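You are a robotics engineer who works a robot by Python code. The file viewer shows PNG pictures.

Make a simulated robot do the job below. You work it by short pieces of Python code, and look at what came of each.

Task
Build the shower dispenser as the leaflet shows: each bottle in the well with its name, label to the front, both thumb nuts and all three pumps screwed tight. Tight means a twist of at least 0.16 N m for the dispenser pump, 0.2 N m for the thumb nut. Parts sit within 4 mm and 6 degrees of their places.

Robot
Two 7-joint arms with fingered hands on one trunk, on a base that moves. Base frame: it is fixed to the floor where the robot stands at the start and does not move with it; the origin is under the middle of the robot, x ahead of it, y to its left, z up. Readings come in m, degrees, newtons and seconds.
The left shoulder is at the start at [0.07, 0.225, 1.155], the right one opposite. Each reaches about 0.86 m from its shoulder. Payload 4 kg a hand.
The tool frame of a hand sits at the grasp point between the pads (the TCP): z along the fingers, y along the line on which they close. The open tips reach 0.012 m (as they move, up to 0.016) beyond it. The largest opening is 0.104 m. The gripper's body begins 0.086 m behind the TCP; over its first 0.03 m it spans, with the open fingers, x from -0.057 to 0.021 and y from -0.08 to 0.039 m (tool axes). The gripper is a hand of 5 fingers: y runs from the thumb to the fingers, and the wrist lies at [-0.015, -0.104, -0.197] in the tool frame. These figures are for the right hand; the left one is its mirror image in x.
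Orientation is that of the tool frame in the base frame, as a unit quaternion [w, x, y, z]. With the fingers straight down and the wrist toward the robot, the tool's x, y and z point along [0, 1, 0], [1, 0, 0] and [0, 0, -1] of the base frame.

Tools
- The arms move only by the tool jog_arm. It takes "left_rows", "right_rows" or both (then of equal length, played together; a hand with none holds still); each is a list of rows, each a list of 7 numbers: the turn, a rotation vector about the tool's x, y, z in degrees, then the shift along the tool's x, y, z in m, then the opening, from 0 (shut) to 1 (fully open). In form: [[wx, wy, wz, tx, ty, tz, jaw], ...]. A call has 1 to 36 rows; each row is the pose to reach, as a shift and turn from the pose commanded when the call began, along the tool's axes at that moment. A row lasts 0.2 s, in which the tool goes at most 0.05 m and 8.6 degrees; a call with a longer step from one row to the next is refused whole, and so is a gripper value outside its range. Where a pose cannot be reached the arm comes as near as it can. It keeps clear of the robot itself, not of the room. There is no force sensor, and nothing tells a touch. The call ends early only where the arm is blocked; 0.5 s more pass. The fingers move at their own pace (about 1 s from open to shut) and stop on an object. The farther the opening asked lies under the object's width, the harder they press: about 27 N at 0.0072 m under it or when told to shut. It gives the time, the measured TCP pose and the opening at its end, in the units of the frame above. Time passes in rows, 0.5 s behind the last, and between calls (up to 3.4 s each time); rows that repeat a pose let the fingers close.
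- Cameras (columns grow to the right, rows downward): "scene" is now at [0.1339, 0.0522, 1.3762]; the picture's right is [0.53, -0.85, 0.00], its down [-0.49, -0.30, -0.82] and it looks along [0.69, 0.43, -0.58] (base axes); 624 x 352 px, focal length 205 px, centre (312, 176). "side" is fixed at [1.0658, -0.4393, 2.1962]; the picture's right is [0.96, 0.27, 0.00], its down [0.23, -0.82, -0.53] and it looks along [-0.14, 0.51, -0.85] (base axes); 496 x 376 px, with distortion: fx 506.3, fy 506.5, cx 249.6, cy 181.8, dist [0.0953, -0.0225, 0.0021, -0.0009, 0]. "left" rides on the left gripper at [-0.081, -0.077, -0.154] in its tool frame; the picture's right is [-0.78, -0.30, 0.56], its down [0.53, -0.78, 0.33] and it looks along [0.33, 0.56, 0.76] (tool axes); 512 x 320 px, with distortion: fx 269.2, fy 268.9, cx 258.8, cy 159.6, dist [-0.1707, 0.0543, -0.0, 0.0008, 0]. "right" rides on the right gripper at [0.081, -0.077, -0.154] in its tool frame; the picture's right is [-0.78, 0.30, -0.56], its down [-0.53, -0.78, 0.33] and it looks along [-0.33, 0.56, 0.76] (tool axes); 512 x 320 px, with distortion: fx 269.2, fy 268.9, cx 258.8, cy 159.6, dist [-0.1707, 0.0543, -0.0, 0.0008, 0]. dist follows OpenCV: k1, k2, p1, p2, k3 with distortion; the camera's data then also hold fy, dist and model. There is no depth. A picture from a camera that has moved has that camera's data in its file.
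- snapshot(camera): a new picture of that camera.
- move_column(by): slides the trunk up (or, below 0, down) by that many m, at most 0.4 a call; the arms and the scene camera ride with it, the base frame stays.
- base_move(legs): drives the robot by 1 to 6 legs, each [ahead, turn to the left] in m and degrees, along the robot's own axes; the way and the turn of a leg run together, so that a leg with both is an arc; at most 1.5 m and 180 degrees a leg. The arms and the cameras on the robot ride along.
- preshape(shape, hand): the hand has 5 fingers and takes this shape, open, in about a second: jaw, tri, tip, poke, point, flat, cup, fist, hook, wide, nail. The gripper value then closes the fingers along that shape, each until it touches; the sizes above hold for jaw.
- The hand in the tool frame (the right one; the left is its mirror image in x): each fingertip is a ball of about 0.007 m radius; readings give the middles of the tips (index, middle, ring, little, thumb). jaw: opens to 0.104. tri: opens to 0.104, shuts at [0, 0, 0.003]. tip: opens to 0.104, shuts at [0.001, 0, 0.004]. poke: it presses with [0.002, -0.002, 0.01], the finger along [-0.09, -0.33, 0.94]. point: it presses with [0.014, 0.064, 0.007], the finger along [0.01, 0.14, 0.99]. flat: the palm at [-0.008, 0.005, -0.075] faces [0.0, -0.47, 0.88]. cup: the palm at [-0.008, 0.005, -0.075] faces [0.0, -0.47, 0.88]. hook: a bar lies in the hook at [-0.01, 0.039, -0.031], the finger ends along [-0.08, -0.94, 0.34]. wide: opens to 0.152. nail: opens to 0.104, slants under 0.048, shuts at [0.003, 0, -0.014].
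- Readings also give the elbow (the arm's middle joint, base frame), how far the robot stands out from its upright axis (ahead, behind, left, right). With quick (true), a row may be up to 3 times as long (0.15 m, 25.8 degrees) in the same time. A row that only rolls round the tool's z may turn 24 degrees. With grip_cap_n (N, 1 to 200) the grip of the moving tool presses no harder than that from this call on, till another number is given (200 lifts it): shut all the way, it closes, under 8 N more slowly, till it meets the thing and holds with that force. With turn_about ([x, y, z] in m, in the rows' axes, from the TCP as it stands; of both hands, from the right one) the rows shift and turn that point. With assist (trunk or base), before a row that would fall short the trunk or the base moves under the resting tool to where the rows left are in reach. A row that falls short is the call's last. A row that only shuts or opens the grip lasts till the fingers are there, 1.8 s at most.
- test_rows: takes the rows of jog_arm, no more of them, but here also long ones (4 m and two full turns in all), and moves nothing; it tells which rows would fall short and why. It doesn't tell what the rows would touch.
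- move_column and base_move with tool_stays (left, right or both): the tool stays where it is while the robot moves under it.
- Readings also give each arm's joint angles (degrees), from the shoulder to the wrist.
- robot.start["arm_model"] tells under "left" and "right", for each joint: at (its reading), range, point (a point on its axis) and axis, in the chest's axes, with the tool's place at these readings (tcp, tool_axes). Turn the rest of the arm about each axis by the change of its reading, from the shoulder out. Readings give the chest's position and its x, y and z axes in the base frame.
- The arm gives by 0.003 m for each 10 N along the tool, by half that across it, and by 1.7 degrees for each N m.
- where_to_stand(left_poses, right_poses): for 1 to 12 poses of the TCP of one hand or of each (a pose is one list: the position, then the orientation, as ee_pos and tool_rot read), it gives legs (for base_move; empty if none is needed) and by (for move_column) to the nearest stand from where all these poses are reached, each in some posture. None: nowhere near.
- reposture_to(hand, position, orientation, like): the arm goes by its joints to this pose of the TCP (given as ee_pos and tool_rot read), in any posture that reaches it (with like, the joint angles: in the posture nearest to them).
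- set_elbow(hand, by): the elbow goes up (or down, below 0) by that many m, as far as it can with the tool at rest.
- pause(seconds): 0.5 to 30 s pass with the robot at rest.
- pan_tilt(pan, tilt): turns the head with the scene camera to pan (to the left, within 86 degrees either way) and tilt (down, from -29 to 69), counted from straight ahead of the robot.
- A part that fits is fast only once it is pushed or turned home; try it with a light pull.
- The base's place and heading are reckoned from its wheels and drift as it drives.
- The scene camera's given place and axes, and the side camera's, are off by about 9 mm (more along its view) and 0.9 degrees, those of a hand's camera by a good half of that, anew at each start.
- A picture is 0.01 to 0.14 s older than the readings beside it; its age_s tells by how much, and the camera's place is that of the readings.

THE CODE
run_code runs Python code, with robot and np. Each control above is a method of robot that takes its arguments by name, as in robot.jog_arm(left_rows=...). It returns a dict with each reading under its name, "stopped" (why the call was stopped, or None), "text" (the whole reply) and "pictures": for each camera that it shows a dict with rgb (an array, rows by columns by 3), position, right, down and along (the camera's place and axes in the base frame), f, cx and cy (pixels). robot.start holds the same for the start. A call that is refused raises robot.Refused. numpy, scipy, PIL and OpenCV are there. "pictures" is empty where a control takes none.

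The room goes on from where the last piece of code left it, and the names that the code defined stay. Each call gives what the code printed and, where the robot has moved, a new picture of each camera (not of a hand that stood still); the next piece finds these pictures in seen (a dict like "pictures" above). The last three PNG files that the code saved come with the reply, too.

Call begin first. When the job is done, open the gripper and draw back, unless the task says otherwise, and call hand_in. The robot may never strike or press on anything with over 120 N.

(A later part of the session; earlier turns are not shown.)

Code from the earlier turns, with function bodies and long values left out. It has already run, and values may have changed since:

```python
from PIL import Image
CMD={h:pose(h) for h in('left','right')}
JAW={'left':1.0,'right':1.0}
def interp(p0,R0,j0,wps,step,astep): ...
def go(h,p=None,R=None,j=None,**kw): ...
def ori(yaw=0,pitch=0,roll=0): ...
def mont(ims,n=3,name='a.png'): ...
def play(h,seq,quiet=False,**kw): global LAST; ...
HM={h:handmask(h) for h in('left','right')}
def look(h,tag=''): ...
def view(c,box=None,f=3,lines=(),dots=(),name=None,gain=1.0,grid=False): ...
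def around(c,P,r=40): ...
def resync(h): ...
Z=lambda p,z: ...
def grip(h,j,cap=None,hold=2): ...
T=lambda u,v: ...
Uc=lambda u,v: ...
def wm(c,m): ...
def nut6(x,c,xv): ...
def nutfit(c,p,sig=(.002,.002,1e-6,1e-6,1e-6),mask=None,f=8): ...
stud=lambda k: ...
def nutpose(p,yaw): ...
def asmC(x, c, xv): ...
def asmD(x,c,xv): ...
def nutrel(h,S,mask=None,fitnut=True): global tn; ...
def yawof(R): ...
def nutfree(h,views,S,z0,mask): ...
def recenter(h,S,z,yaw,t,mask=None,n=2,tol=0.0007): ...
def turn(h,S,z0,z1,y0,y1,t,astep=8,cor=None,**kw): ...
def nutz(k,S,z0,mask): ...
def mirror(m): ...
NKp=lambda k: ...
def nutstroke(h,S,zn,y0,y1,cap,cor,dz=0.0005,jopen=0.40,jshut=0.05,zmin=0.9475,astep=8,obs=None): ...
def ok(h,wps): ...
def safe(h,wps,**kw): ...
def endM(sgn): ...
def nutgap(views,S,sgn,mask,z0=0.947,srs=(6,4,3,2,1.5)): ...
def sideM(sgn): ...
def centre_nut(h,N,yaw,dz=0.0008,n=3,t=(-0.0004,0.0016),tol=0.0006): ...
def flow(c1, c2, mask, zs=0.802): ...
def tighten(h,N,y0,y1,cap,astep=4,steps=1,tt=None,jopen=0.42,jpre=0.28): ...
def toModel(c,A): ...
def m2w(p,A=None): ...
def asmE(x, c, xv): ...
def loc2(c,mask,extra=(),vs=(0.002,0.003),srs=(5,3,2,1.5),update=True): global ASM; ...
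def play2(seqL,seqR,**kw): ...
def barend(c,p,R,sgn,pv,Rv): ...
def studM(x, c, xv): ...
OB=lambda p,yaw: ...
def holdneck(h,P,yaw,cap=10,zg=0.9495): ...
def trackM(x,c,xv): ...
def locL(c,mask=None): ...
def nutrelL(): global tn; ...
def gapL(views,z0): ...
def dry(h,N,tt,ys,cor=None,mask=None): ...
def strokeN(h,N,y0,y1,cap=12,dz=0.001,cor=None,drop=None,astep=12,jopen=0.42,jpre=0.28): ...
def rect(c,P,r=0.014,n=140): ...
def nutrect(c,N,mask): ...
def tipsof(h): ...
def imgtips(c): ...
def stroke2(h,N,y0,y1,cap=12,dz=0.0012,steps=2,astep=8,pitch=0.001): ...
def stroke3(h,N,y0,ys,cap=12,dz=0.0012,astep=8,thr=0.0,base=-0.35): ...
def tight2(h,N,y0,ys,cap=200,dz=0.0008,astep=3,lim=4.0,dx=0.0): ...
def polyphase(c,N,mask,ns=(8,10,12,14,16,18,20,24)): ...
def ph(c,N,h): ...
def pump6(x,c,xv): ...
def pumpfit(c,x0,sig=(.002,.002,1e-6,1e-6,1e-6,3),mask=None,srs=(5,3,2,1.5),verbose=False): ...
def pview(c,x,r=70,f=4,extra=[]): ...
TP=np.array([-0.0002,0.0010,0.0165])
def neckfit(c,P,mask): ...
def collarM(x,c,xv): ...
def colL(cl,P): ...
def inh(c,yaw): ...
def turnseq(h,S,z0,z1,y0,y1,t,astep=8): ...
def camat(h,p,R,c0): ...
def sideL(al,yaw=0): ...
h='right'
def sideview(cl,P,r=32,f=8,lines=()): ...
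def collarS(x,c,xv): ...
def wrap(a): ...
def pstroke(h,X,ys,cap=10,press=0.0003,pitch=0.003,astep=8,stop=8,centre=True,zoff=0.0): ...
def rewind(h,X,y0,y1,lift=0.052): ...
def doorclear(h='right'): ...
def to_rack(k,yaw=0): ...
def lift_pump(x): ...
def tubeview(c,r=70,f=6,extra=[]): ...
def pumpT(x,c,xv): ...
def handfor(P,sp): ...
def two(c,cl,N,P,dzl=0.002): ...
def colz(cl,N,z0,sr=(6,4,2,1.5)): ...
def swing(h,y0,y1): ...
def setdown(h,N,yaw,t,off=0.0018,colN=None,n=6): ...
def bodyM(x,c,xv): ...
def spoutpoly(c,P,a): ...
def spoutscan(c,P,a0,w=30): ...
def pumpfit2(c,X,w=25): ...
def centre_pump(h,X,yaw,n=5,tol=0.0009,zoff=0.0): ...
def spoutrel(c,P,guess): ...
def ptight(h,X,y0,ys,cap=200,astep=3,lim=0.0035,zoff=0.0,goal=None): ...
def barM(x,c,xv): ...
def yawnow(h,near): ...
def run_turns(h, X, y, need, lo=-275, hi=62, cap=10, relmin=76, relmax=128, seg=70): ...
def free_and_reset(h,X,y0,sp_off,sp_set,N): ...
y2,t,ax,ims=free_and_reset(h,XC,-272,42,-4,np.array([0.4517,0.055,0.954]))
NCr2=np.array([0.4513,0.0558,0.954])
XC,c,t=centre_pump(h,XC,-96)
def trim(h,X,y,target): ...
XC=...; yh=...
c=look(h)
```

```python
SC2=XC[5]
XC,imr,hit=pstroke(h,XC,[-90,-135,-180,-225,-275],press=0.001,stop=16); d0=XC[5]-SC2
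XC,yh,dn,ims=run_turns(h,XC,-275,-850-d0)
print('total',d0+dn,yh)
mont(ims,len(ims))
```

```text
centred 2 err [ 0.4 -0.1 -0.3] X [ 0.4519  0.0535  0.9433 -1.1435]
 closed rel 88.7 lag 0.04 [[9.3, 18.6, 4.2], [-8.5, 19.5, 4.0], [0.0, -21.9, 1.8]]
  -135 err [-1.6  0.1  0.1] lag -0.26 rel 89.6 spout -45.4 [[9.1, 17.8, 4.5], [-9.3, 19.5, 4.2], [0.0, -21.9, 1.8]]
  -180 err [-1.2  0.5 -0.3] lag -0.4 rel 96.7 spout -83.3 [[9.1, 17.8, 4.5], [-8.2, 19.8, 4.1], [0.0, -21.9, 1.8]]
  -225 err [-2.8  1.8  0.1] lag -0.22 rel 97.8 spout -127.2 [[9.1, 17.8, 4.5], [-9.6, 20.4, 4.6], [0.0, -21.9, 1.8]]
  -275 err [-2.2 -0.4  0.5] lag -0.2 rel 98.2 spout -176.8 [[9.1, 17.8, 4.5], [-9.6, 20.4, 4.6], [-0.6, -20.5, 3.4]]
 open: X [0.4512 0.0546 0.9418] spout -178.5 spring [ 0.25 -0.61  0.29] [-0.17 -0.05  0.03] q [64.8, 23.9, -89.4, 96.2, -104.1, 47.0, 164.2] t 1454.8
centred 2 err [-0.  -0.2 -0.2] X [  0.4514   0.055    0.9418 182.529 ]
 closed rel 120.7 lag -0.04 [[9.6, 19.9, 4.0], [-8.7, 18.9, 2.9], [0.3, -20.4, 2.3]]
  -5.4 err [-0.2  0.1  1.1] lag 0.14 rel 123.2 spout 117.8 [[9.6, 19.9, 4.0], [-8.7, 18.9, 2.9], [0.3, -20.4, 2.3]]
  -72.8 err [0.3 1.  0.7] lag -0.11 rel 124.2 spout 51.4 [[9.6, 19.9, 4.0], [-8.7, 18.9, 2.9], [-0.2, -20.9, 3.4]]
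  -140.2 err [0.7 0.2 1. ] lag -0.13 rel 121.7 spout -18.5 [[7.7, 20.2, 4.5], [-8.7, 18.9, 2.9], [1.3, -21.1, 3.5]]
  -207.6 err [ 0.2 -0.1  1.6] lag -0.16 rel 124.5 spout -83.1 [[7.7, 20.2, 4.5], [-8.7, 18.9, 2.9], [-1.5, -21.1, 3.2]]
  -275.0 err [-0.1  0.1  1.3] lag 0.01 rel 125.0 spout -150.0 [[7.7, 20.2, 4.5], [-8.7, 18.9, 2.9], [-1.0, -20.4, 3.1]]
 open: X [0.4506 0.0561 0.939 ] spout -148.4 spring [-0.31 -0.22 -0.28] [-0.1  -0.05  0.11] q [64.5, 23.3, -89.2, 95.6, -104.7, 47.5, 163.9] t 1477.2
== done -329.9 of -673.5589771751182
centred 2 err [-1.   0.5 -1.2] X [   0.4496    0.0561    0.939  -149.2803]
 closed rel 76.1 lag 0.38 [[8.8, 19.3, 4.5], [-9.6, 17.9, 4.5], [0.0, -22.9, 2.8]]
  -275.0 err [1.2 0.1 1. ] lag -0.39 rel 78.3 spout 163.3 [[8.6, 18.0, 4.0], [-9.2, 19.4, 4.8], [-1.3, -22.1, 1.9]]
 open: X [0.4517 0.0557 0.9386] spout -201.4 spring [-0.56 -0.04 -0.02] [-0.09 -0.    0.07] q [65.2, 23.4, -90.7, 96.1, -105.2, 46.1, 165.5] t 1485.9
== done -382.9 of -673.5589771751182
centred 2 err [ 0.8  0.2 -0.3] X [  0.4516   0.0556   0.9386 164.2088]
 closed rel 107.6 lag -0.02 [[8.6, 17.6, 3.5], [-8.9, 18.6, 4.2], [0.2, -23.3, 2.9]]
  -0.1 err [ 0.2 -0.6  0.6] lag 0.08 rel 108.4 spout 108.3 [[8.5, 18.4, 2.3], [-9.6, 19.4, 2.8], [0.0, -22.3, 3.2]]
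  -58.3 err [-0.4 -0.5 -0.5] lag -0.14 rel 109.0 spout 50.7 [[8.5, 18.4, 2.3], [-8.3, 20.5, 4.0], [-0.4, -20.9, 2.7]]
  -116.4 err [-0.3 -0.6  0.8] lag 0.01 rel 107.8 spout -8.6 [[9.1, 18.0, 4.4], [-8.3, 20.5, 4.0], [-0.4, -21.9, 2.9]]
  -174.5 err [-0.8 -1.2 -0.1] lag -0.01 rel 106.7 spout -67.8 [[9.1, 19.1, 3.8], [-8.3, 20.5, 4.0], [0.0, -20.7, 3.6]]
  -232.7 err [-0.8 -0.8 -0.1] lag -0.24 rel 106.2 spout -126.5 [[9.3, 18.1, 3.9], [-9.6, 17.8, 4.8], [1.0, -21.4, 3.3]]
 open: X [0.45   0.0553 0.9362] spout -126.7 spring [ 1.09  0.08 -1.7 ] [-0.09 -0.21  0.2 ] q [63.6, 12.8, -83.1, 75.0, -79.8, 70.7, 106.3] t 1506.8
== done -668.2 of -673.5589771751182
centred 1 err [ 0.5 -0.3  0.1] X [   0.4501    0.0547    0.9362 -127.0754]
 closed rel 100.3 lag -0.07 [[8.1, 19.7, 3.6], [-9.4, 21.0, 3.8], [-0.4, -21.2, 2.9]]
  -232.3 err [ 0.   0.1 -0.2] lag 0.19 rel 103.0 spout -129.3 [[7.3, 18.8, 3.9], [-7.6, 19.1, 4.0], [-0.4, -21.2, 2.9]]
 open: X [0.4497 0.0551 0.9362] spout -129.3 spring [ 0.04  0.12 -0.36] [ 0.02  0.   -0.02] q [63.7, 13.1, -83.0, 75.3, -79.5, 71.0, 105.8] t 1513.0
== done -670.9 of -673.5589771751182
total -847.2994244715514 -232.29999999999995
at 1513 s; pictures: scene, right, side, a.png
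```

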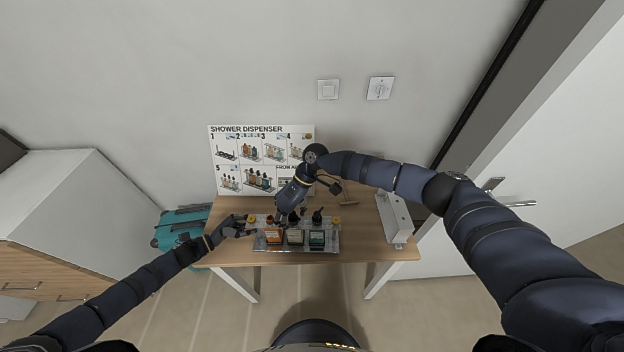

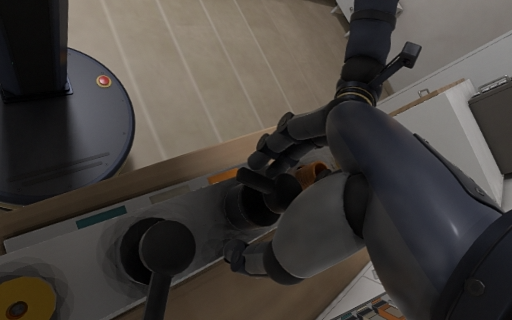

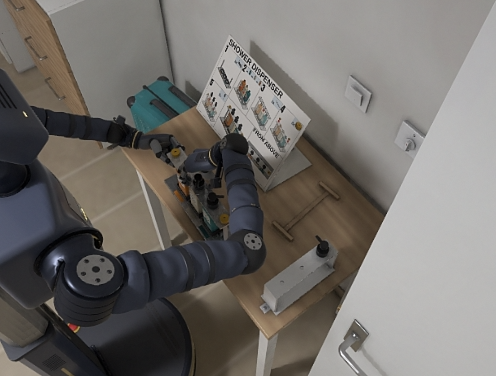

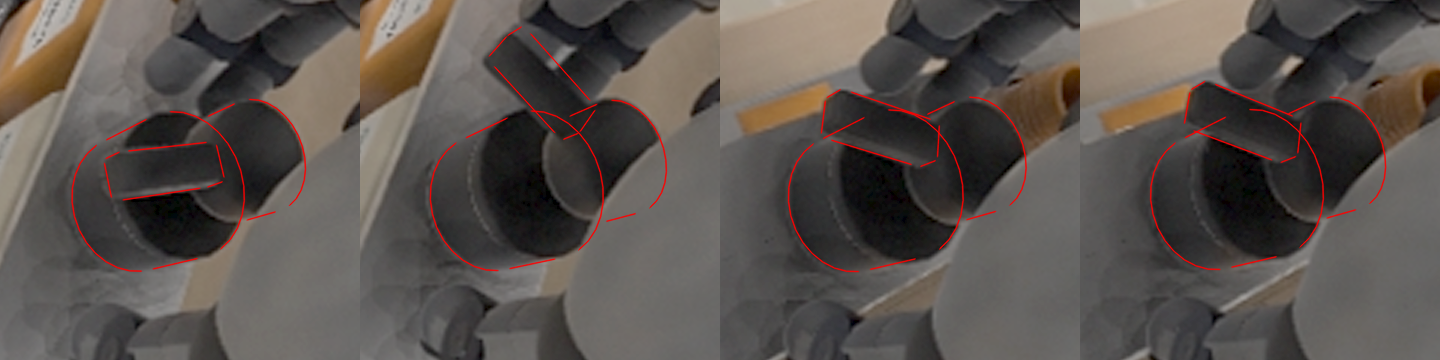

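```python
swing(h,-232,-211)
XC,imr=ptight(h,XC,-211,[-221,-231,-241,-249,-256,-262,-268,-274],cap=200,astep=5,lim=0.004)
mont(imr,4)
```

```text
centred 1 err [ 0.5 -0.5 -0. ] X [   0.4495    0.0546    0.9362 -130.9267]
 closed lag -0.24 spout -130.8 [[9.6, 19.4, 3.6], [-8.8, 19.1, 4.0], [-0.4, -21.0, 3.3]]
  -221 err [ 0.4 -0.5 -0.1] dlag 0.36 spout -139.6 off [ 0.4  0.7 -0.1] [[9.3, 17.6, 3.5], [-8.8, 19.1, 4.0], [-0.4, -21.0, 3.3]]
  -231 err [-0.   0.3  0.3] dlag 0.35 spout -150.5 off [0.4 0.8 0.2] [[9.3, 17.6, 3.5], [-8.8, 19.1, 4.0], [-0.4, -21.0, 3.3]]
  -241 err [-0.1 -0.  -0.4] dlag 0.27 spout -158.1 off [ 0.5  0.6 -0.5] [[9.3, 17.6, 3.5], [-8.8, 19.1, 4.0], [-0.4, -21.0, 3.3]]
  -249 err [ 0.9  1.1 -0.2] dlag 0.23 spout -168.0 off [ 0.4  0.6 -0.3] [[9.3, 17.6, 3.5], [-8.8, 19.1, 4.0], [-0.4, -21.0, 3.3]]
  -256 err [ 1.2  1.2 -0.3] dlag 0.46 spout -175.8 off [ 0.5  0.5 -0.3] [[8.4, 19.4, 3.0], [-9.0, 18.0, 4.6], [-0.4, -21.0, 3.3]]
  -262 err [ 0.4  1.  -0.1] dlag 0.33 spout 177.8 off [ 0.6  0.4 -0.2] [[8.4, 19.4, 3.0], [-9.0, 18.0, 4.6], [-0.4, -21.0, 3.3]]
  -268 err [ 1.5  1.6 -0.8] dlag 0.4 spout 172.2 off [ 0.6  0.4 -0.9] [[8.4, 19.4, 3.0], [-9.0, 18.0, 4.6], [-0.4, -21.0, 3.3]]
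  -274 err [ 0.8  0.6 -0.8] dlag 0.54 spout 172.3 off [-0.4  0.4 -0.8] [[9.2, 17.2, 4.4], [-9.2, 18.5, 3.9], [-1.4, -20.7, 2.5]]
 open: X [0.4505 0.0556 0.9362] spout -130.9 -> 170.8 spring [ 0.53 -0.61  0.09] [-0.09 -0.02 -0.17] t 1526.7
at 1527 s; pictures: scene, right, side, a.png
```

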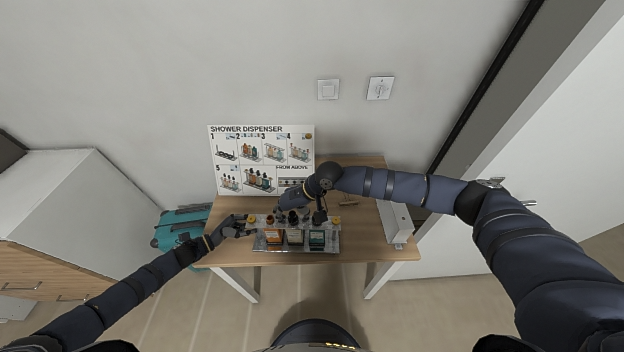

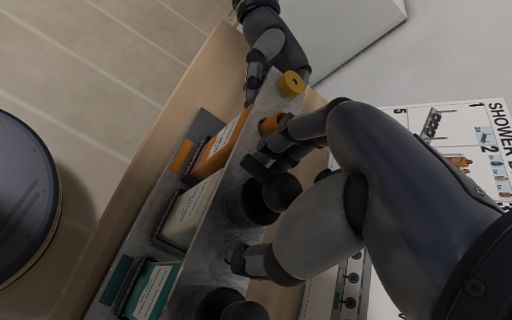

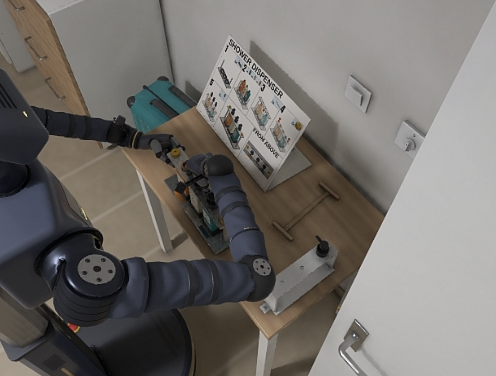

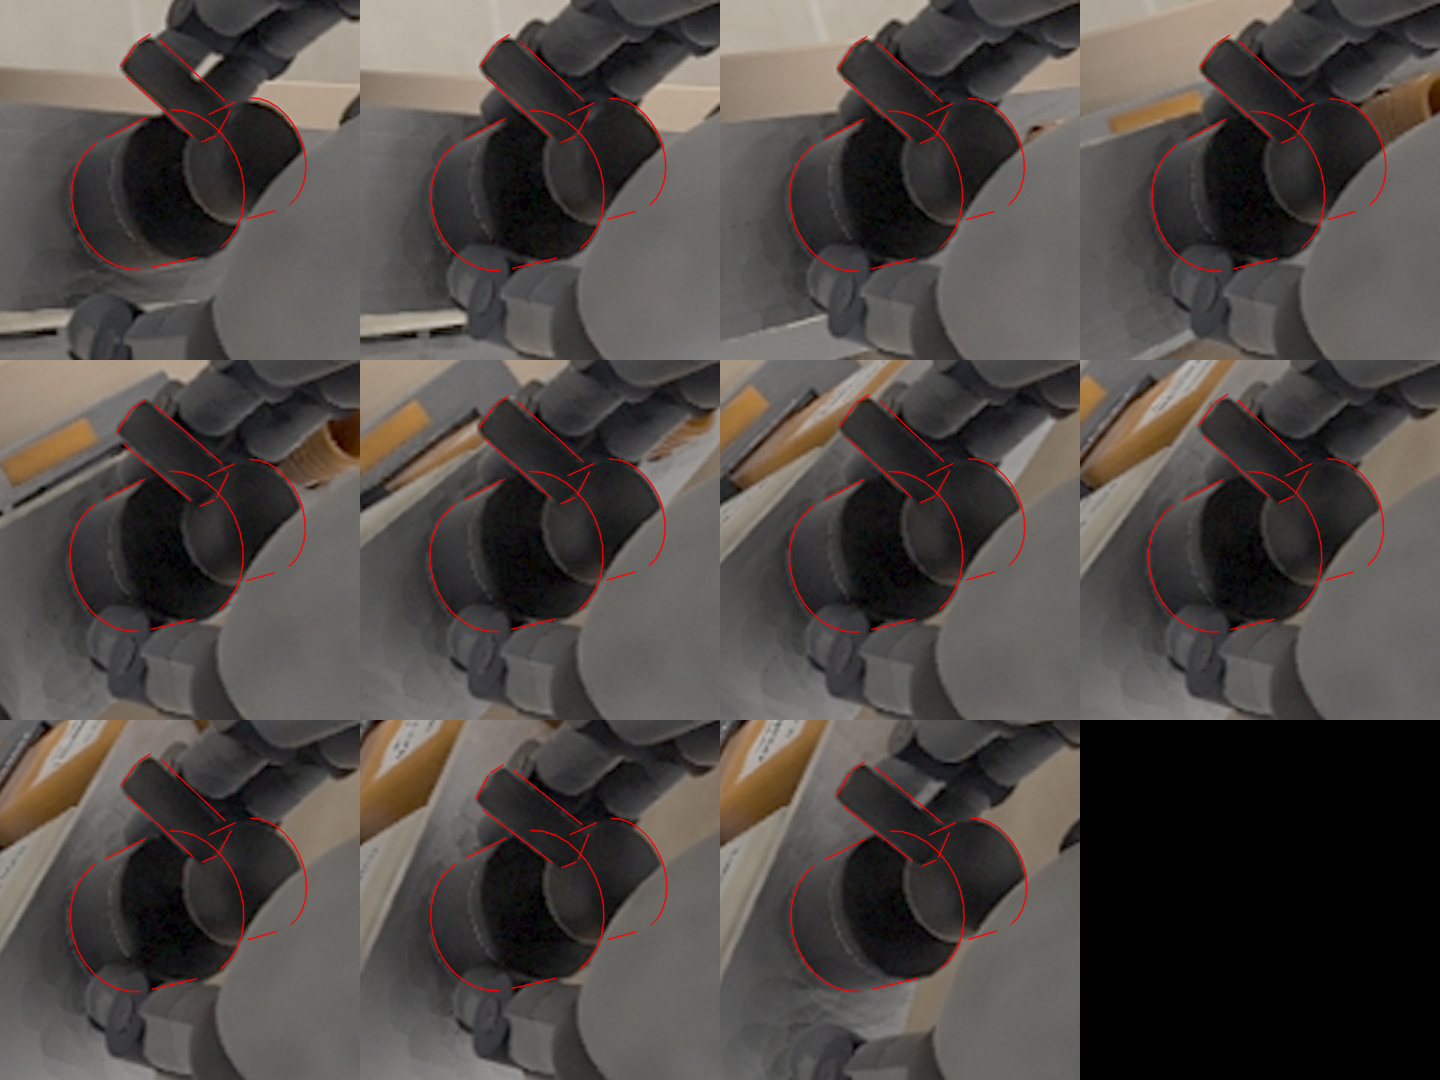

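```python
rewind(h,XC,-274,62); XC[5]=wrap(XC[5]-62)+62
XC,imr=ptight(h,XC,62,[57,52,47,42],cap=200,astep=3,lim=0.003)
mont(imr,4)
```

```text
centred 2 err [-0.6  0.  -0.4] X [  0.4509   0.0562   0.9362 172.8138]
 closed lag 0.14 spout 176.5 [[9.3, 18.8, 3.0], [-8.8, 20.1, 3.5], [-0.3, -18.2, 2.5]]
  57 err [-0.9 -0.8  0.4] dlag 0.19 spout 176.9 off [-1.6  3.  -0.1] [[9.8, 17.5, 3.5], [-8.3, 21.4, 2.4], [-1.9, -19.8, 2.3]]
 open: X [0.4512 0.0556 0.9362] spout 172.8 -> 172.7 spring [ 0.99 -0.93  0.82] [-0.02 -0.18 -0.45] t 1541.0
at 1541 s; pictures: scene, right, side, a.png
```

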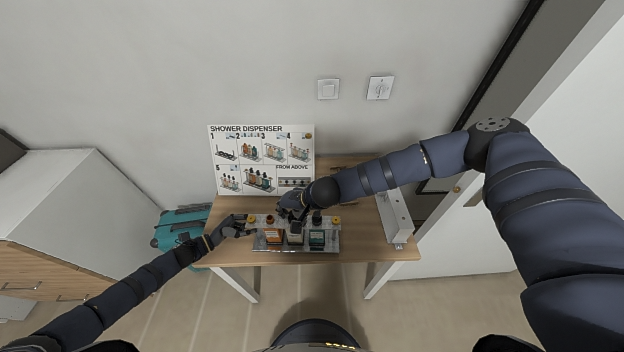

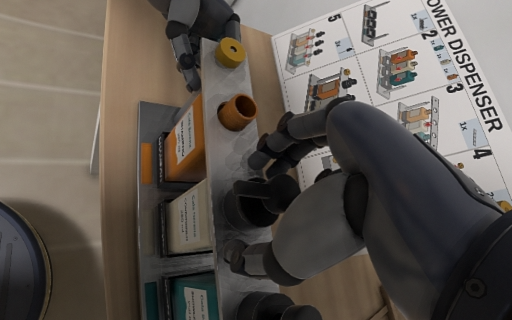

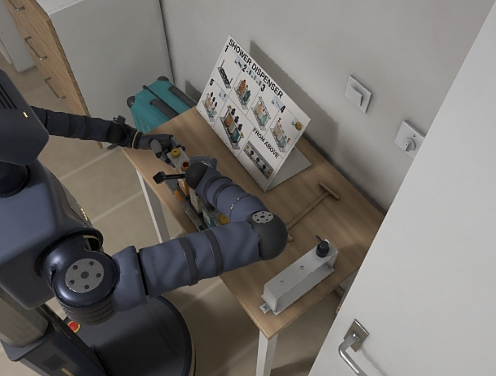

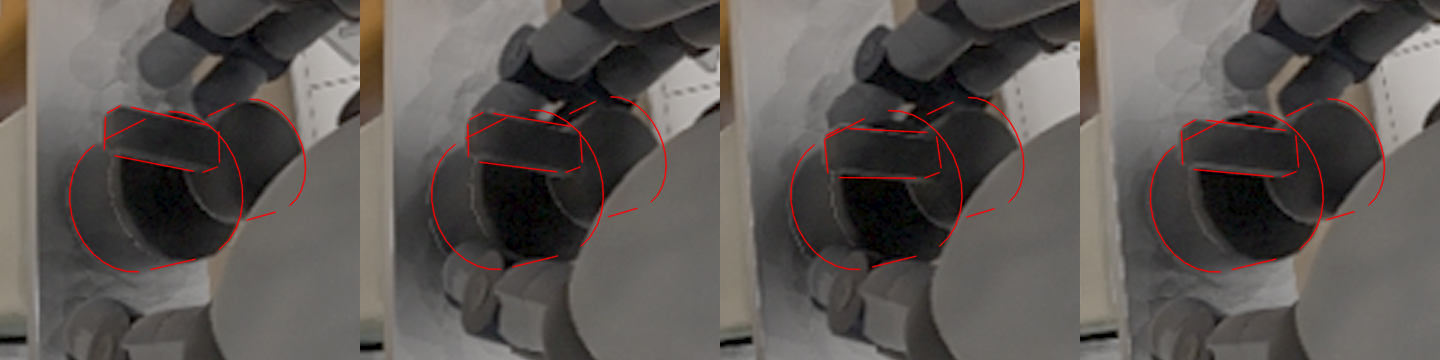

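```python
def slidetest(X,y,cap,dz=0.009):
    X,c,t=centre_pump(h,X,y,zoff=0.006); p,R=CMD[h]
    play(h,[(p,R,0.36),(p,R,0),(p,R,0),(p,R,0)],quiet=True,grip_cap_n=cap); c0=look(h); print('closed',tipsof(h),c0['tp2'][2])
    for k in range(3):
        go(h,p-[0,0,dz*(k+1)/3],R,step=0.001,quiet=True); c1=look(h); print(' cmd',round(dz*(k+1)/3*1000,1),'moved',np.round(flow(c0,c1,HM[h])[0],2),'read',round((c1['tp2'][2]-c0['tp2'][2])*1000,1),tipsof(h))
    play(h,[(CMD[h][0],R,0.5)]*2,quiet=True); c2=look(h); print(' spring',*[np.round(v,2) for v in flow(c1,c2,HM[h])],'read',np.round((c2['tp2']-c1['tp2'])*1000,1))
    go(h,p,R,step=0.004,quiet=True)
    return [view(k,around(k,X[:3]+[0,0,0.022],60),3,gain=1.7) for k in (c0,c1,c2)]
ims=slidetest(XC,57,8); mont(ims,3)
```

```text
centred 1 err [ 0.1  0.9 -0.2] X [  0.4506   0.0548   0.9362 172.623 ]
closed [[8.4, 18.1, 3.8], [-8.4, 19.8, 3.7], [-0.2, -24.2, 2.6]] 0.9578331416686205
 cmd 3.0 moved [-0.19  0.2  -1.49] read -0.7 [[8.4, 18.1, 3.8], [-8.9, 20.4, 2.4], [0.3, -22.5, 3.1]]
 cmd 6.0 moved [-0.08  0.74 -2.77] read -2.0 [[8.6, 17.6, 3.1], [-9.4, 19.8, 4.7], [0.3, -22.5, 3.1]]
 cmd 9.0 moved [-0.25  1.01 -3.74] read -4.2 [[8.6, 17.6, 3.1], [-9.4, 19.8, 4.7], [0.1, -22.7, 2.1]]
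 spring [ 0.13 -1.16 -3.22] [-0.38  0.48 -0.23] read [-0.6 -1.7 -4.1]
at 1550 s; pictures: scene, right, side, a.png
```

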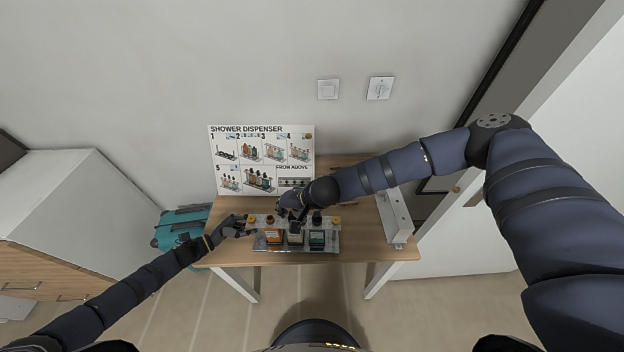

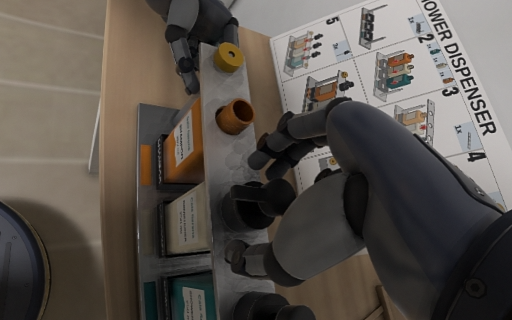

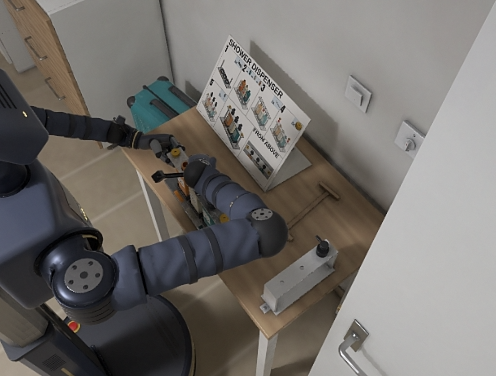

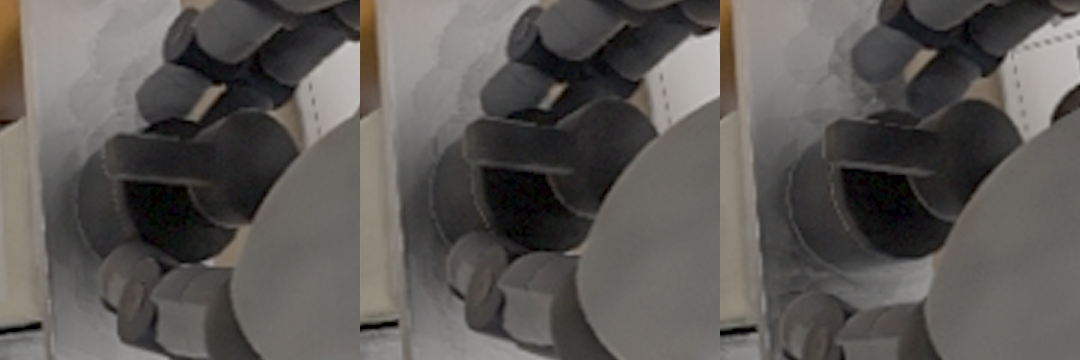

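```python
XC,imr=ptight(h,XC,62,[57,52,47,43],cap=200,astep=3,lim=0.006)
mont(imr,4)
```

```text
centred 2 err [-0.   0.9 -0.4] X [  0.4511   0.0561   0.9362 172.7752]
 closed lag 0.04 spout 175.1 [[8.0, 19.3, 2.5], [-9.3, 21.0, 2.4], [0.1, -19.2, 1.1]]
  57 err [-1.  -1.3  0.4] dlag 0.59 spout 173.4 off [-1.8  1.8 -0. ] [[9.1, 17.5, 2.6], [-9.3, 21.0, 2.4], [-2.2, -19.5, 2.2]]
  52 err [-0.9 -1.6  0.4] dlag 0.49 spout 172.7 off [-2.3  1.5 -0. ] [[9.1, 17.5, 2.6], [-9.6, 21.1, 2.5], [-2.8, -18.5, 2.1]]
  47 err [-1.8 -1.   0.1] dlag 0.55 spout 173.0 off [-2.2  1.5 -0.3] [[10.6, 17.9, 2.8], [-9.6, 21.1, 2.5], [-3.3, -18.9, 2.5]]
  43 err [ 0.7 -2.9  0.2] dlag 0.94 spout 171.6 off [ 1.4  0.9 -0.3] [[8.9, 19.0, 4.2], [-10.0, 16.9, 3.2], [-1.4, -19.5, 2.0]]
 open: X [0.4513 0.056  0.9362] spout 172.8 -> 171.6 spring [-0.25  0.32 -0.02] [-0.03  0.04 -0.34] t 1558.8
at 1559 s; pictures: scene, right, side, a.png
```

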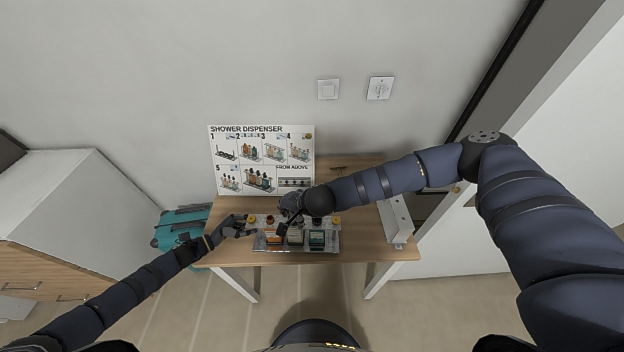

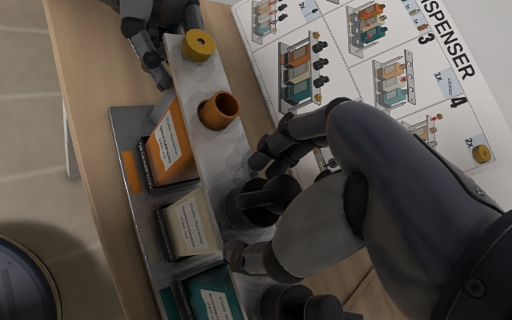

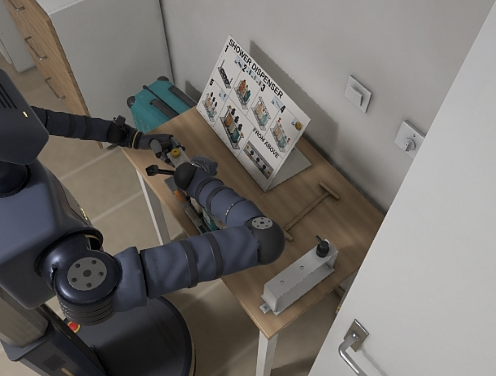

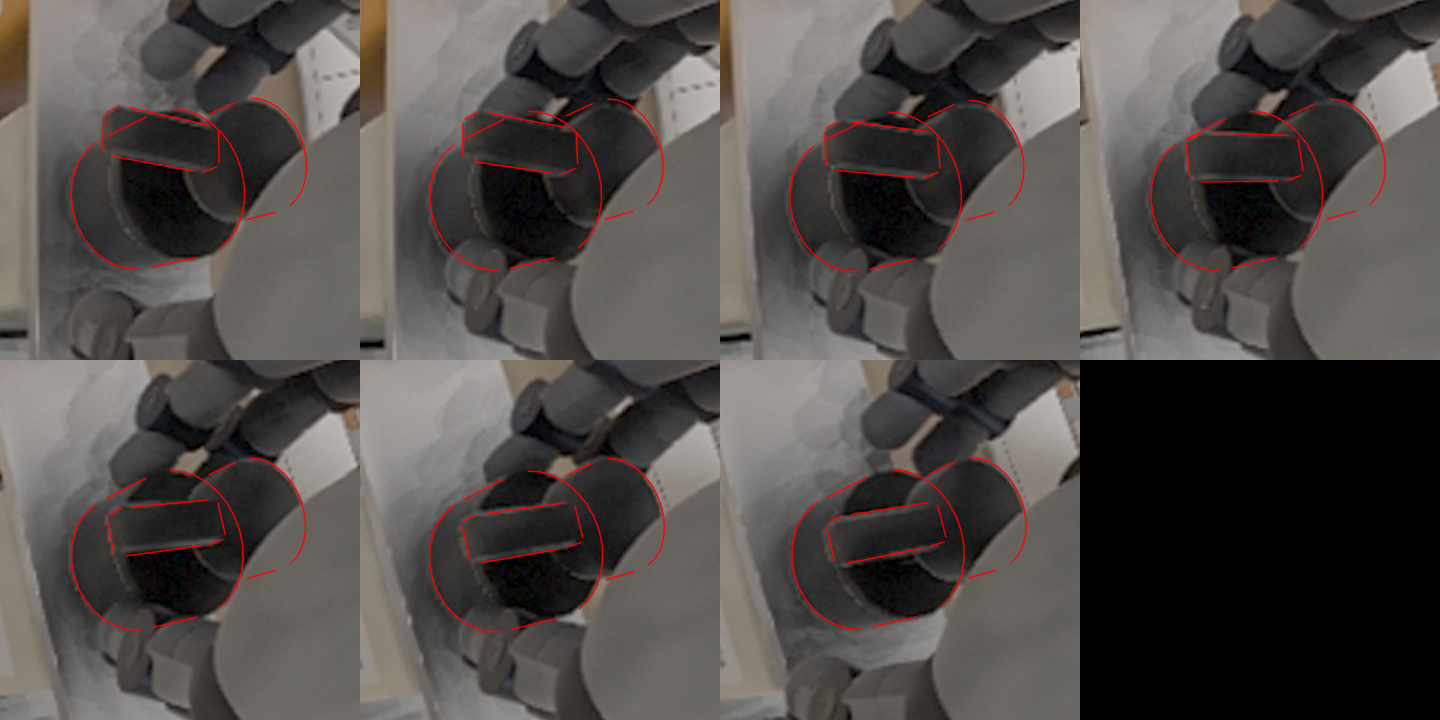

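```python
def move_over(h,X0,y0,X1,y1,lift=0.055):
    t=TP*[1 if h=='right' else -1,1,1]; resync(h); p,R=CMD[h]; zt=max(X0[2],X1[2])+lift
    seq=interp(p,R,JAW[h],[(Z(X0[:3],zt)-ori(y0)@t,ori(y0),0.5),(Z(X1[:3],zt)-ori(y0)@t,ori(y0),0.5)],0.015,7)
    if abs(y1-y0)>1: seq+=[(a,b,0.5) for a,b,_ in turnseq(h,X1[:3],zt,zt,y0,y1,t,16)[1:]]
    if not play(h,seq,quiet=True): return None
    c=resync(h); X=pumpfit2(c,X1,20); print('found',X); im=pview(c,X,r=60,f=3)
    go(h,X[:3]+[0,0,0.012]-ori(y1)@t,ori(y1),quiet=True,step=0.012)
    return X,im
XT=np.array([0.4475,-0.020,0.9358,0,0,-36.5])
XT,im=move_over(h,XC,43,XT,-158)
sT=XT[5]
XT,imr=ptight(h,XT,-158,[-152,-146,-138,-128],cap=200,lim=0.006)
mont([im]+imr,4)
```

```text
found [  0.4478  -0.0211   0.9358   0.      -0.     -38.1833]
centred 3 err [-0.2  0.3 -0.3] X [  0.4479  -0.021    0.9358 -38.2391]
 closed lag -0.23 spout -37.4 [[9.3, 19.9, 2.3], [-8.3, 19.9, 2.9], [0.4, -19.1, 2.1]]
  -152 err [-0.9  1.2  0.1] dlag 0.19 spout -33.8 off [ 2.9  1.6 -0.3] [[7.4, 20.6, 4.3], [-8.7, 18.6, 3.1], [3.2, -19.7, 2.4]]
  -146 err [-0.9  1.1  0.3] dlag -0.29 spout -33.4 off [ 3.6  1.8 -0.1] [[7.5, 20.8, 3.3], [-8.1, 18.1, 3.5], [4.3, -20.1, 1.3]]
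  -138 err [ 0.8 -0.8  0.2] dlag 0.25 spout -33.9 off [ 0.6  1.3 -0.1] [[9.4, 19.3, 3.0], [-7.5, 19.8, 3.2], [-3.7, -19.2, 1.9]]
  -128 err [-0.1 -0.5  0.1] dlag 0.23 spout -39.3 off [ 1.7  0.7 -0.2] [[8.7, 19.6, 2.9], [-7.4, 19.6, 4.2], [0.9, -20.3, 2.4]]
 open: X [ 0.4488 -0.0204  0.9358] spout -38.2 -> -31.7 spring [ 0.26 -0.75 -1.1 ] [-0.09 -0.05 -0.01] t 1576.0
at 1576 s; pictures: scene, right, left, side, a.png
```

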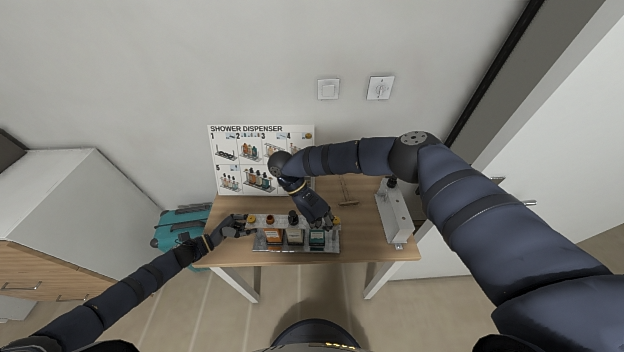

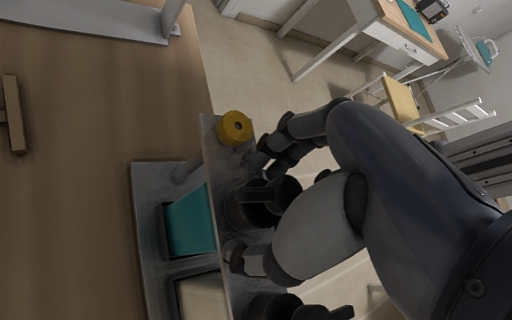

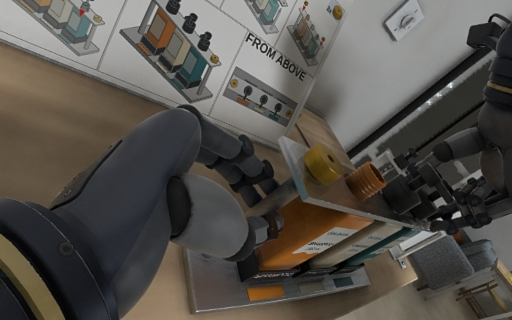

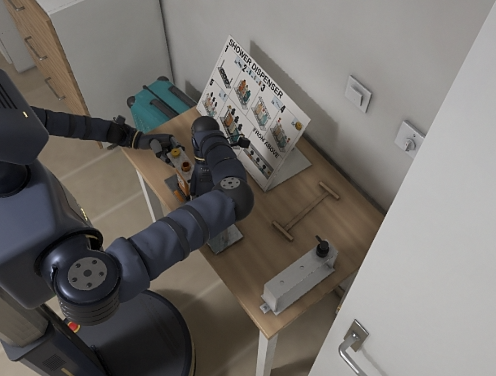

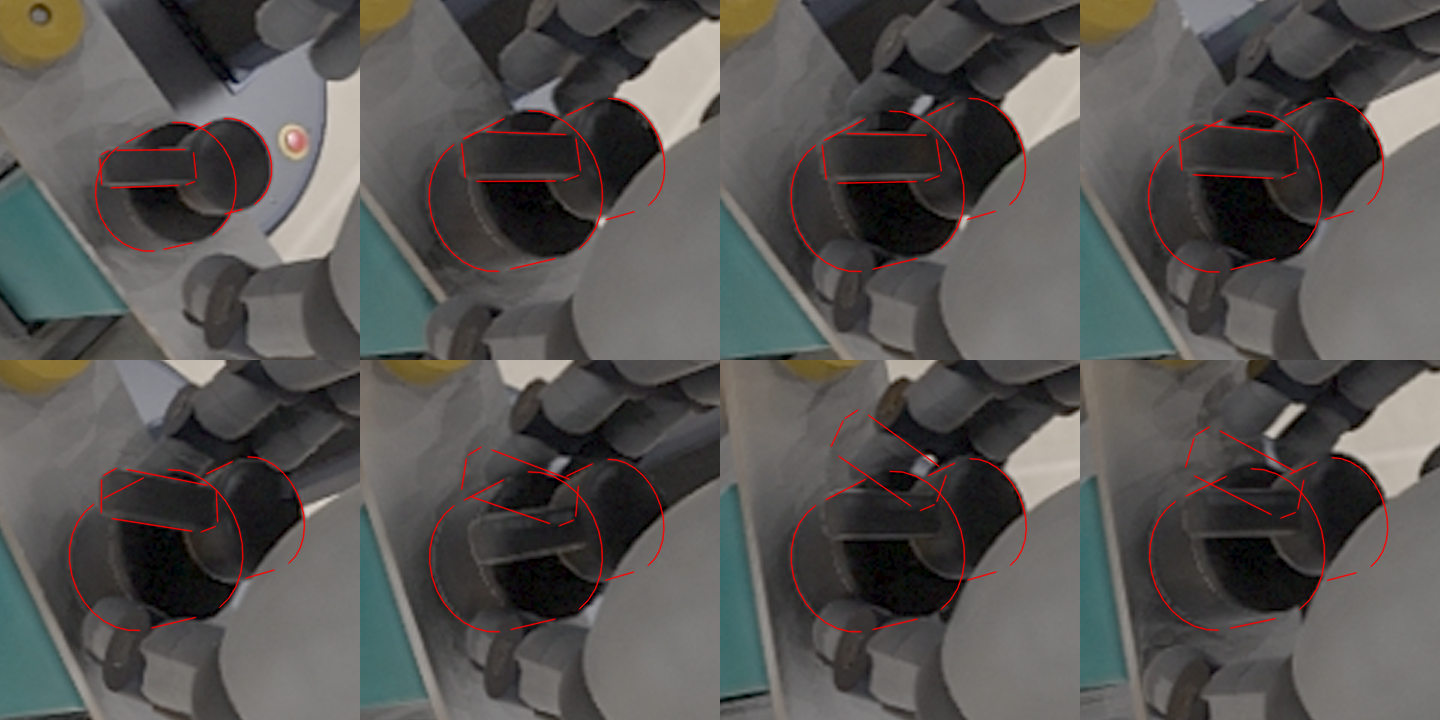

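```python
c=resync(h); XT[5]=-8; XT=pumpfit2(c,XT,20); print(XT); im=pview(c,XT,r=60,f=3)
need=(-35)-(XT[5]-720)
XT,yh,dn,ims=run_turns(h,XT,-128,need)
print(XT,yh,dn)
mont([im]+ims,len(ims)+1)
```

```text
[ 0.4484 -0.0207  0.9358  0.      0.     -9.0088]
centred 0 err [ 0.2  0.1 -0.5] X [ 0.4474 -0.0219  0.9358 -6.4825]
 closed rel 129.8 lag 0.24 [[8.8, 19.0, 3.1], [-9.0, 19.8, 4.2], [0.1, -20.9, 3.7]]
  -70.7 err [-0.9  0.7 -1.3] lag 0.06 rel 126.8 spout 56.1 [[8.8, 19.0, 3.1], [-9.3, 19.3, 4.0], [1.7, -22.3, 1.7]]
  -4.3 err [-1.3  0.7 -0.4] lag 0.19 rel 127.2 spout 122.9 [[8.8, 19.0, 3.1], [-9.3, 19.3, 4.0], [-0.6, -21.1, 2.3]]
  62.0 err [-0.9  0.6  0.2] lag -0.1 rel 127.0 spout -171.0 [[8.6, 20.3, 4.8], [-9.5, 19.9, 4.4], [-0.8, -20.1, 2.2]]
 open: X [ 0.4488 -0.0188  0.9374] spout 189.5 spring [ 0.45 -0.35 -1.08] [ 0.07  0.2  -0.08] q [92.7, 27.9, -128.8, 110.5, -139.5, 24.0, -126.3] t 1586.2
== done 198.6 of 694.0087547989742
centred 2 err [ 0.2 -0.1 -0.2] X [   0.448    -0.0195    0.9374 -170.0447]
 closed rel 104.6 lag -0.18 [[9.8, 18.3, 3.7], [-8.6, 19.3, 4.0], [0.3, -22.6, 2.6]]
  -207.6 err [ 0.  -0.  -0.4] lag 0.21 rel 102.0 spout -105.6 [[9.8, 18.3, 3.7], [-8.6, 19.3, 4.0], [2.0, -21.3, 2.8]]
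  -140.2 err [ 0.4  0.1 -0.1] lag 0.3 rel 97.2 spout -43.0 [[8.7, 19.1, 4.1], [-8.6, 19.3, 4.0], [0.7, -21.4, 3.1]]
  -72.8 err [ 0.9  0.7 -0.5] lag -0.06 rel 103.3 spout 30.5 [[8.1, 19.5, 3.8], [-8.8, 19.2, 4.3], [-0.6, -21.7, 2.2]]
  -5.4 err [-0.4  0.7 -0.4] lag -0.01 rel 100.7 spout 95.3 [[8.2, 17.9, 4.2], [-8.6, 18.9, 3.3], [0.1, -21.2, 3.0]]
  62.0 err [-0.3  0.2 -0.9] lag 0.11 rel 101.0 spout 163.0 [[8.2, 17.9, 4.2], [-8.6, 18.9, 3.3], [0.0, -21.9, 2.8]]
 open: X [ 0.4478 -0.0196  0.9402] spout 161.1 spring [-0.26 -0.26  0.25] [ 0.02  0.05 -0.13] q [93.1, 27.6, -128.6, 110.4, -138.6, 24.0, -126.7] t 1608.6
== done 530.1 of 694.0087547989742
centred 2 err [ 0.2 -1.1  0.4] X [   0.4476   -0.0192    0.9402 -199.599 ]
 closed rel 76.5 lag -0.13 [[8.8, 18.7, 3.8], [-7.9, 18.3, 4.1], [-0.4, -21.1, 2.3]]
  -220.4 err [-0.6  1.2  1.4] lag -0.03 rel 76.2 spout -144.2 [[8.8, 18.7, 3.8], [-9.5, 19.3, 3.8], [0.4, -21.9, 3.3]]
  -165.8 err [-0.2  0.5  0.4] lag 0.08 rel 78.7 spout -87.1 [[8.8, 18.7, 3.8], [-7.5, 18.9, 3.8], [0.1, -21.1, 2.9]]
  -111.1 err [-0.7  1.3 -0.7] lag 0.13 rel 72.7 spout -38.4 [[10.0, 19.9, 4.3], [-8.8, 18.6, 3.5], [0.4, -21.4, 3.0]]
 open: X [ 0.449  -0.0204  0.9415] spout -38.1 spring [-0.03  0.22  0.13] [-0.02 -0.06 -0.09] q [78.1, -1.6, -106.7, 74.2, -91.5, 107.8, 9.7] t 1626.3
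== done 691.0 of 694.0087547989742
[  0.449   -0.0204   0.9415  -0.       0.     -38.0544] -111.1 690.9543963229464
at 1626 s; pictures: scene, right, side, a.png
```

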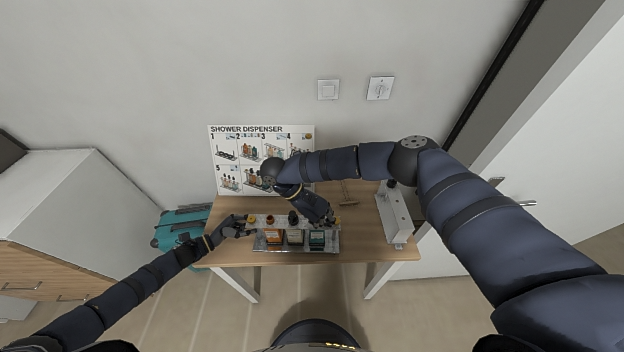

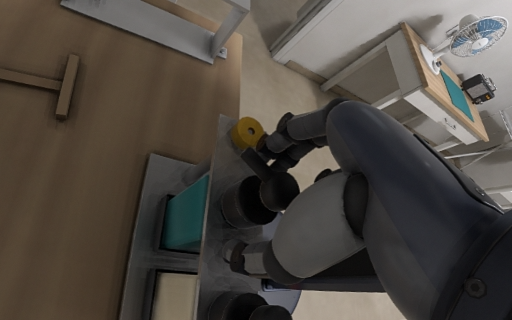

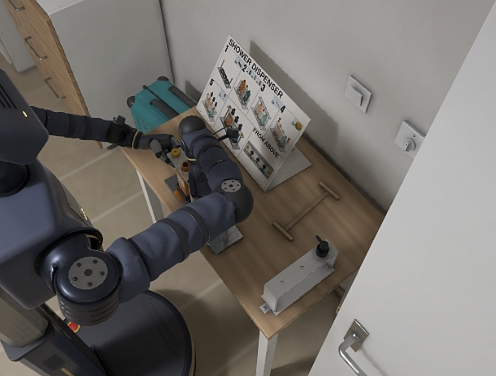

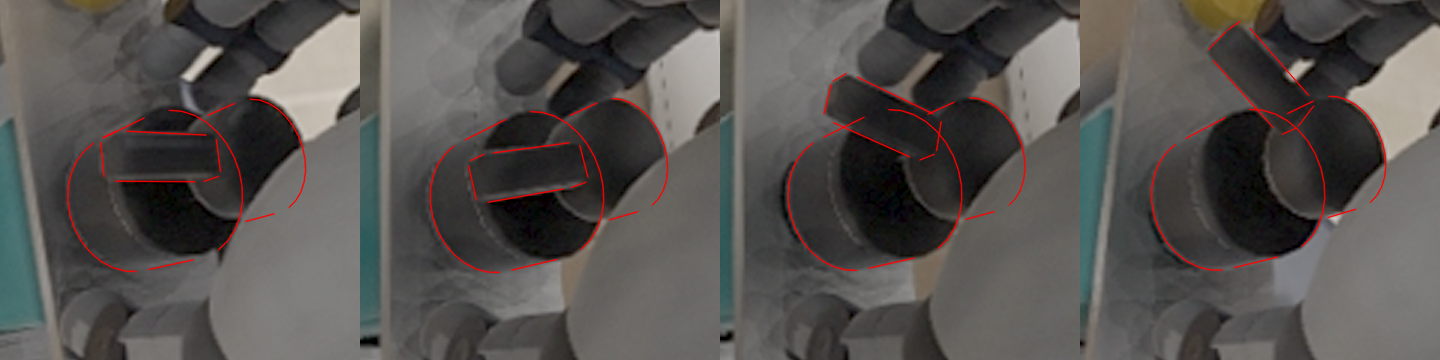

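```python
swing(h,-111,-148)
NT2=np.array([0.448,-0.0197,0.954])
y2,t,ax,ims=free_and_reset(h,XT,-148,170,-2,NT2)
c=look(h); print(y2,ax,c['tp2']+c['tR2']@t)
mont(ims+[view(c,around(c,Z(NT2,0.93),80),3,gain=1.6)],3)
```

```text
centred 1 err [-0.6  0.9 -0.5] X [  0.4477  -0.0223   0.9415 -34.1701]
lifted P [ 0.4469 -0.0213  0.9494] spout 164.77325619328815 colz 0.9521205551511503 was 0.9442877270318244
-110.60310719758263 [ 0.4471 -0.0213  0.9411] [ 0.4472 -0.0197  0.9498]
at 1644 s; pictures: scene, right, side, a.png
```

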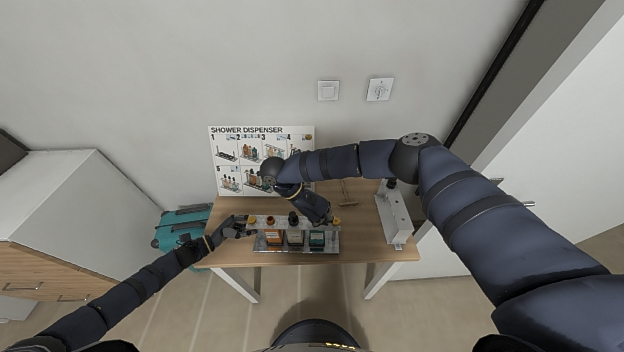

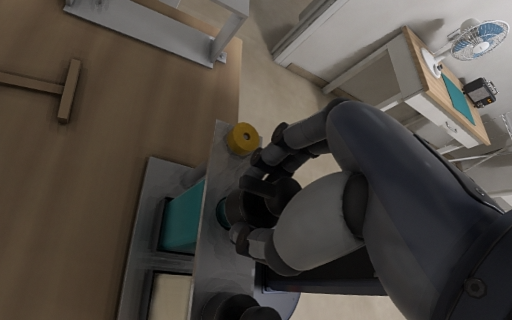

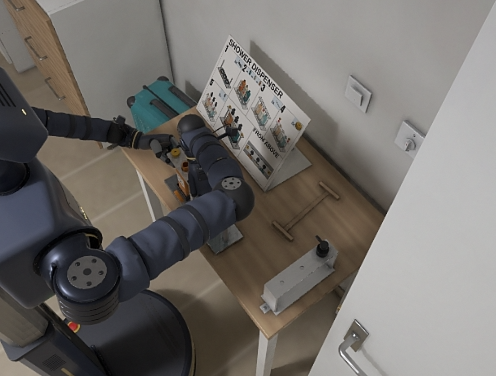

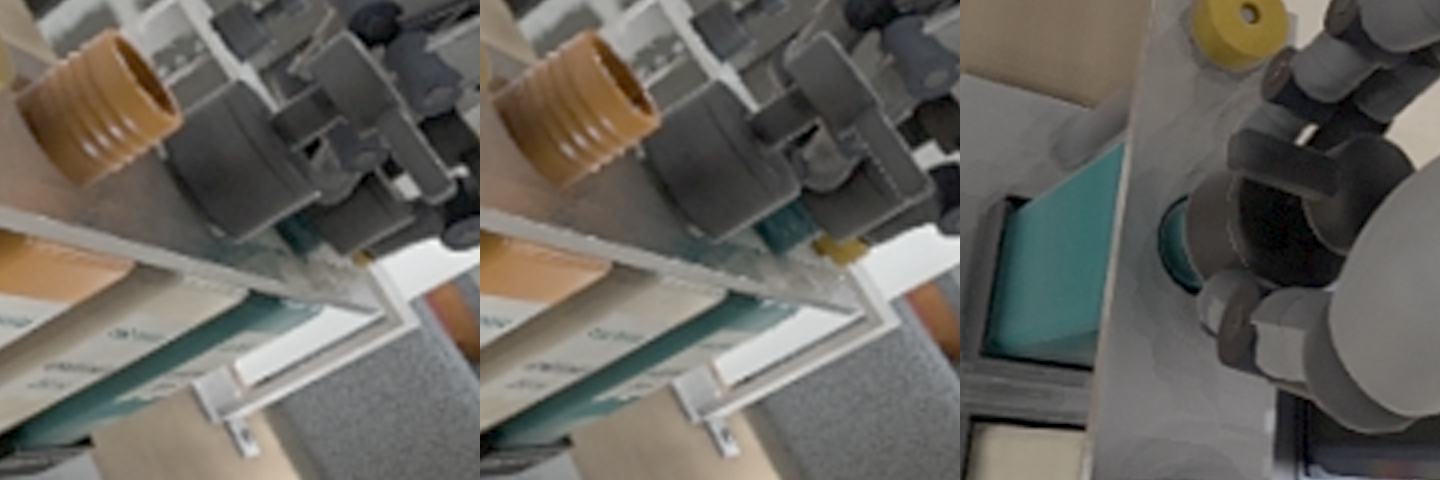

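```python
def setdown2(h,N,yaw,t,n=7):
    zp=None
    for k in range(n):
        c=resync(h); z0=(CMD[h][0]+CMD[h][1]@t)[2]; zt=z0-0.0025
        go(h,Z(N,zt)-ori(yaw)@t,ori(yaw),step=0.004,quiet=True); c2=resync(h); P=c2['tp2']+c2['tR2']@t; mv=flow(c,c2,HM[h])[0][2]
        print(round(zt,4),'hand',P,'moved',round(mv,1))
        if (mv>-1.3 and P[2]<0.9445) or P[2]<0.9412: break
    p,R=CMD[h]; go(h,p+[0,0,0.001],R,quiet=True); grip(h,0.5,hold=2)
setdown2(h,np.array([0.4477,-0.0203,0]),y2,t)
swing(h,y2,-98)
XT=np.array([0.4477,-0.0203,0.9432,0,0,-4]); XT,c,t=centre_pump(h,XT,-98); yh=-98
print('start read',XT[5])
if XT[5]<0: XT,yh=trim(h,XT,-98,3.5)
c=look(h); cl=look('left'); print(XT,yh); mont([pview(c,XT,r=60,f=4),sideview(cl,XT[:3],r=30)],2)
```

```text
0.9473 hand [ 0.4477 -0.0205  0.9479] moved -1.8
0.9454 hand [ 0.448  -0.0204  0.9449] moved -2.4
0.9424 hand [ 0.4472 -0.0218  0.9429] moved -1.3
right width 0.0512 tips [[8.6, 33.4, 4.0], [-8.5, 32.1, 4.8], [0.2, -33.5, 2.9]]
centred 1 err [-1.  -0.5  0.5] X [  0.4476  -0.0206   0.9432 -10.6187]
start read -10.618669168536817
centred 1 err [ 0.   0.9 -0.5] X [ 0.4482 -0.0212  0.9432 -9.8684]
 closed rel 88.2 lag -0.36 [[8.0, 19.5, 4.3], [-8.9, 21.1, 4.5], [0.0, -20.7, 3.1]]
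  -83.88133083146319 err [-0.1  0.3 -0.6] lag 0.02 rel 77.4 spout -6.5 [[9.3, 20.7, 3.5], [-9.6, 20.2, 2.8], [1.3, -21.0, 2.9]]
 open: X [ 0.4497 -0.02    0.9432] spout -9.3 spring [ 0.52 -0.77 -0.07] [-0.01 -0.03  0.37] q [81.6, -1.1, -112.5, 84.8, -101.5, 103.7, -7.4] t 1655.6
[ 0.4497 -0.02    0.9432 -0.     -0.     -9.2503] -83.88133083146319
at 1656 s; pictures: scene, right, side, a.png
```

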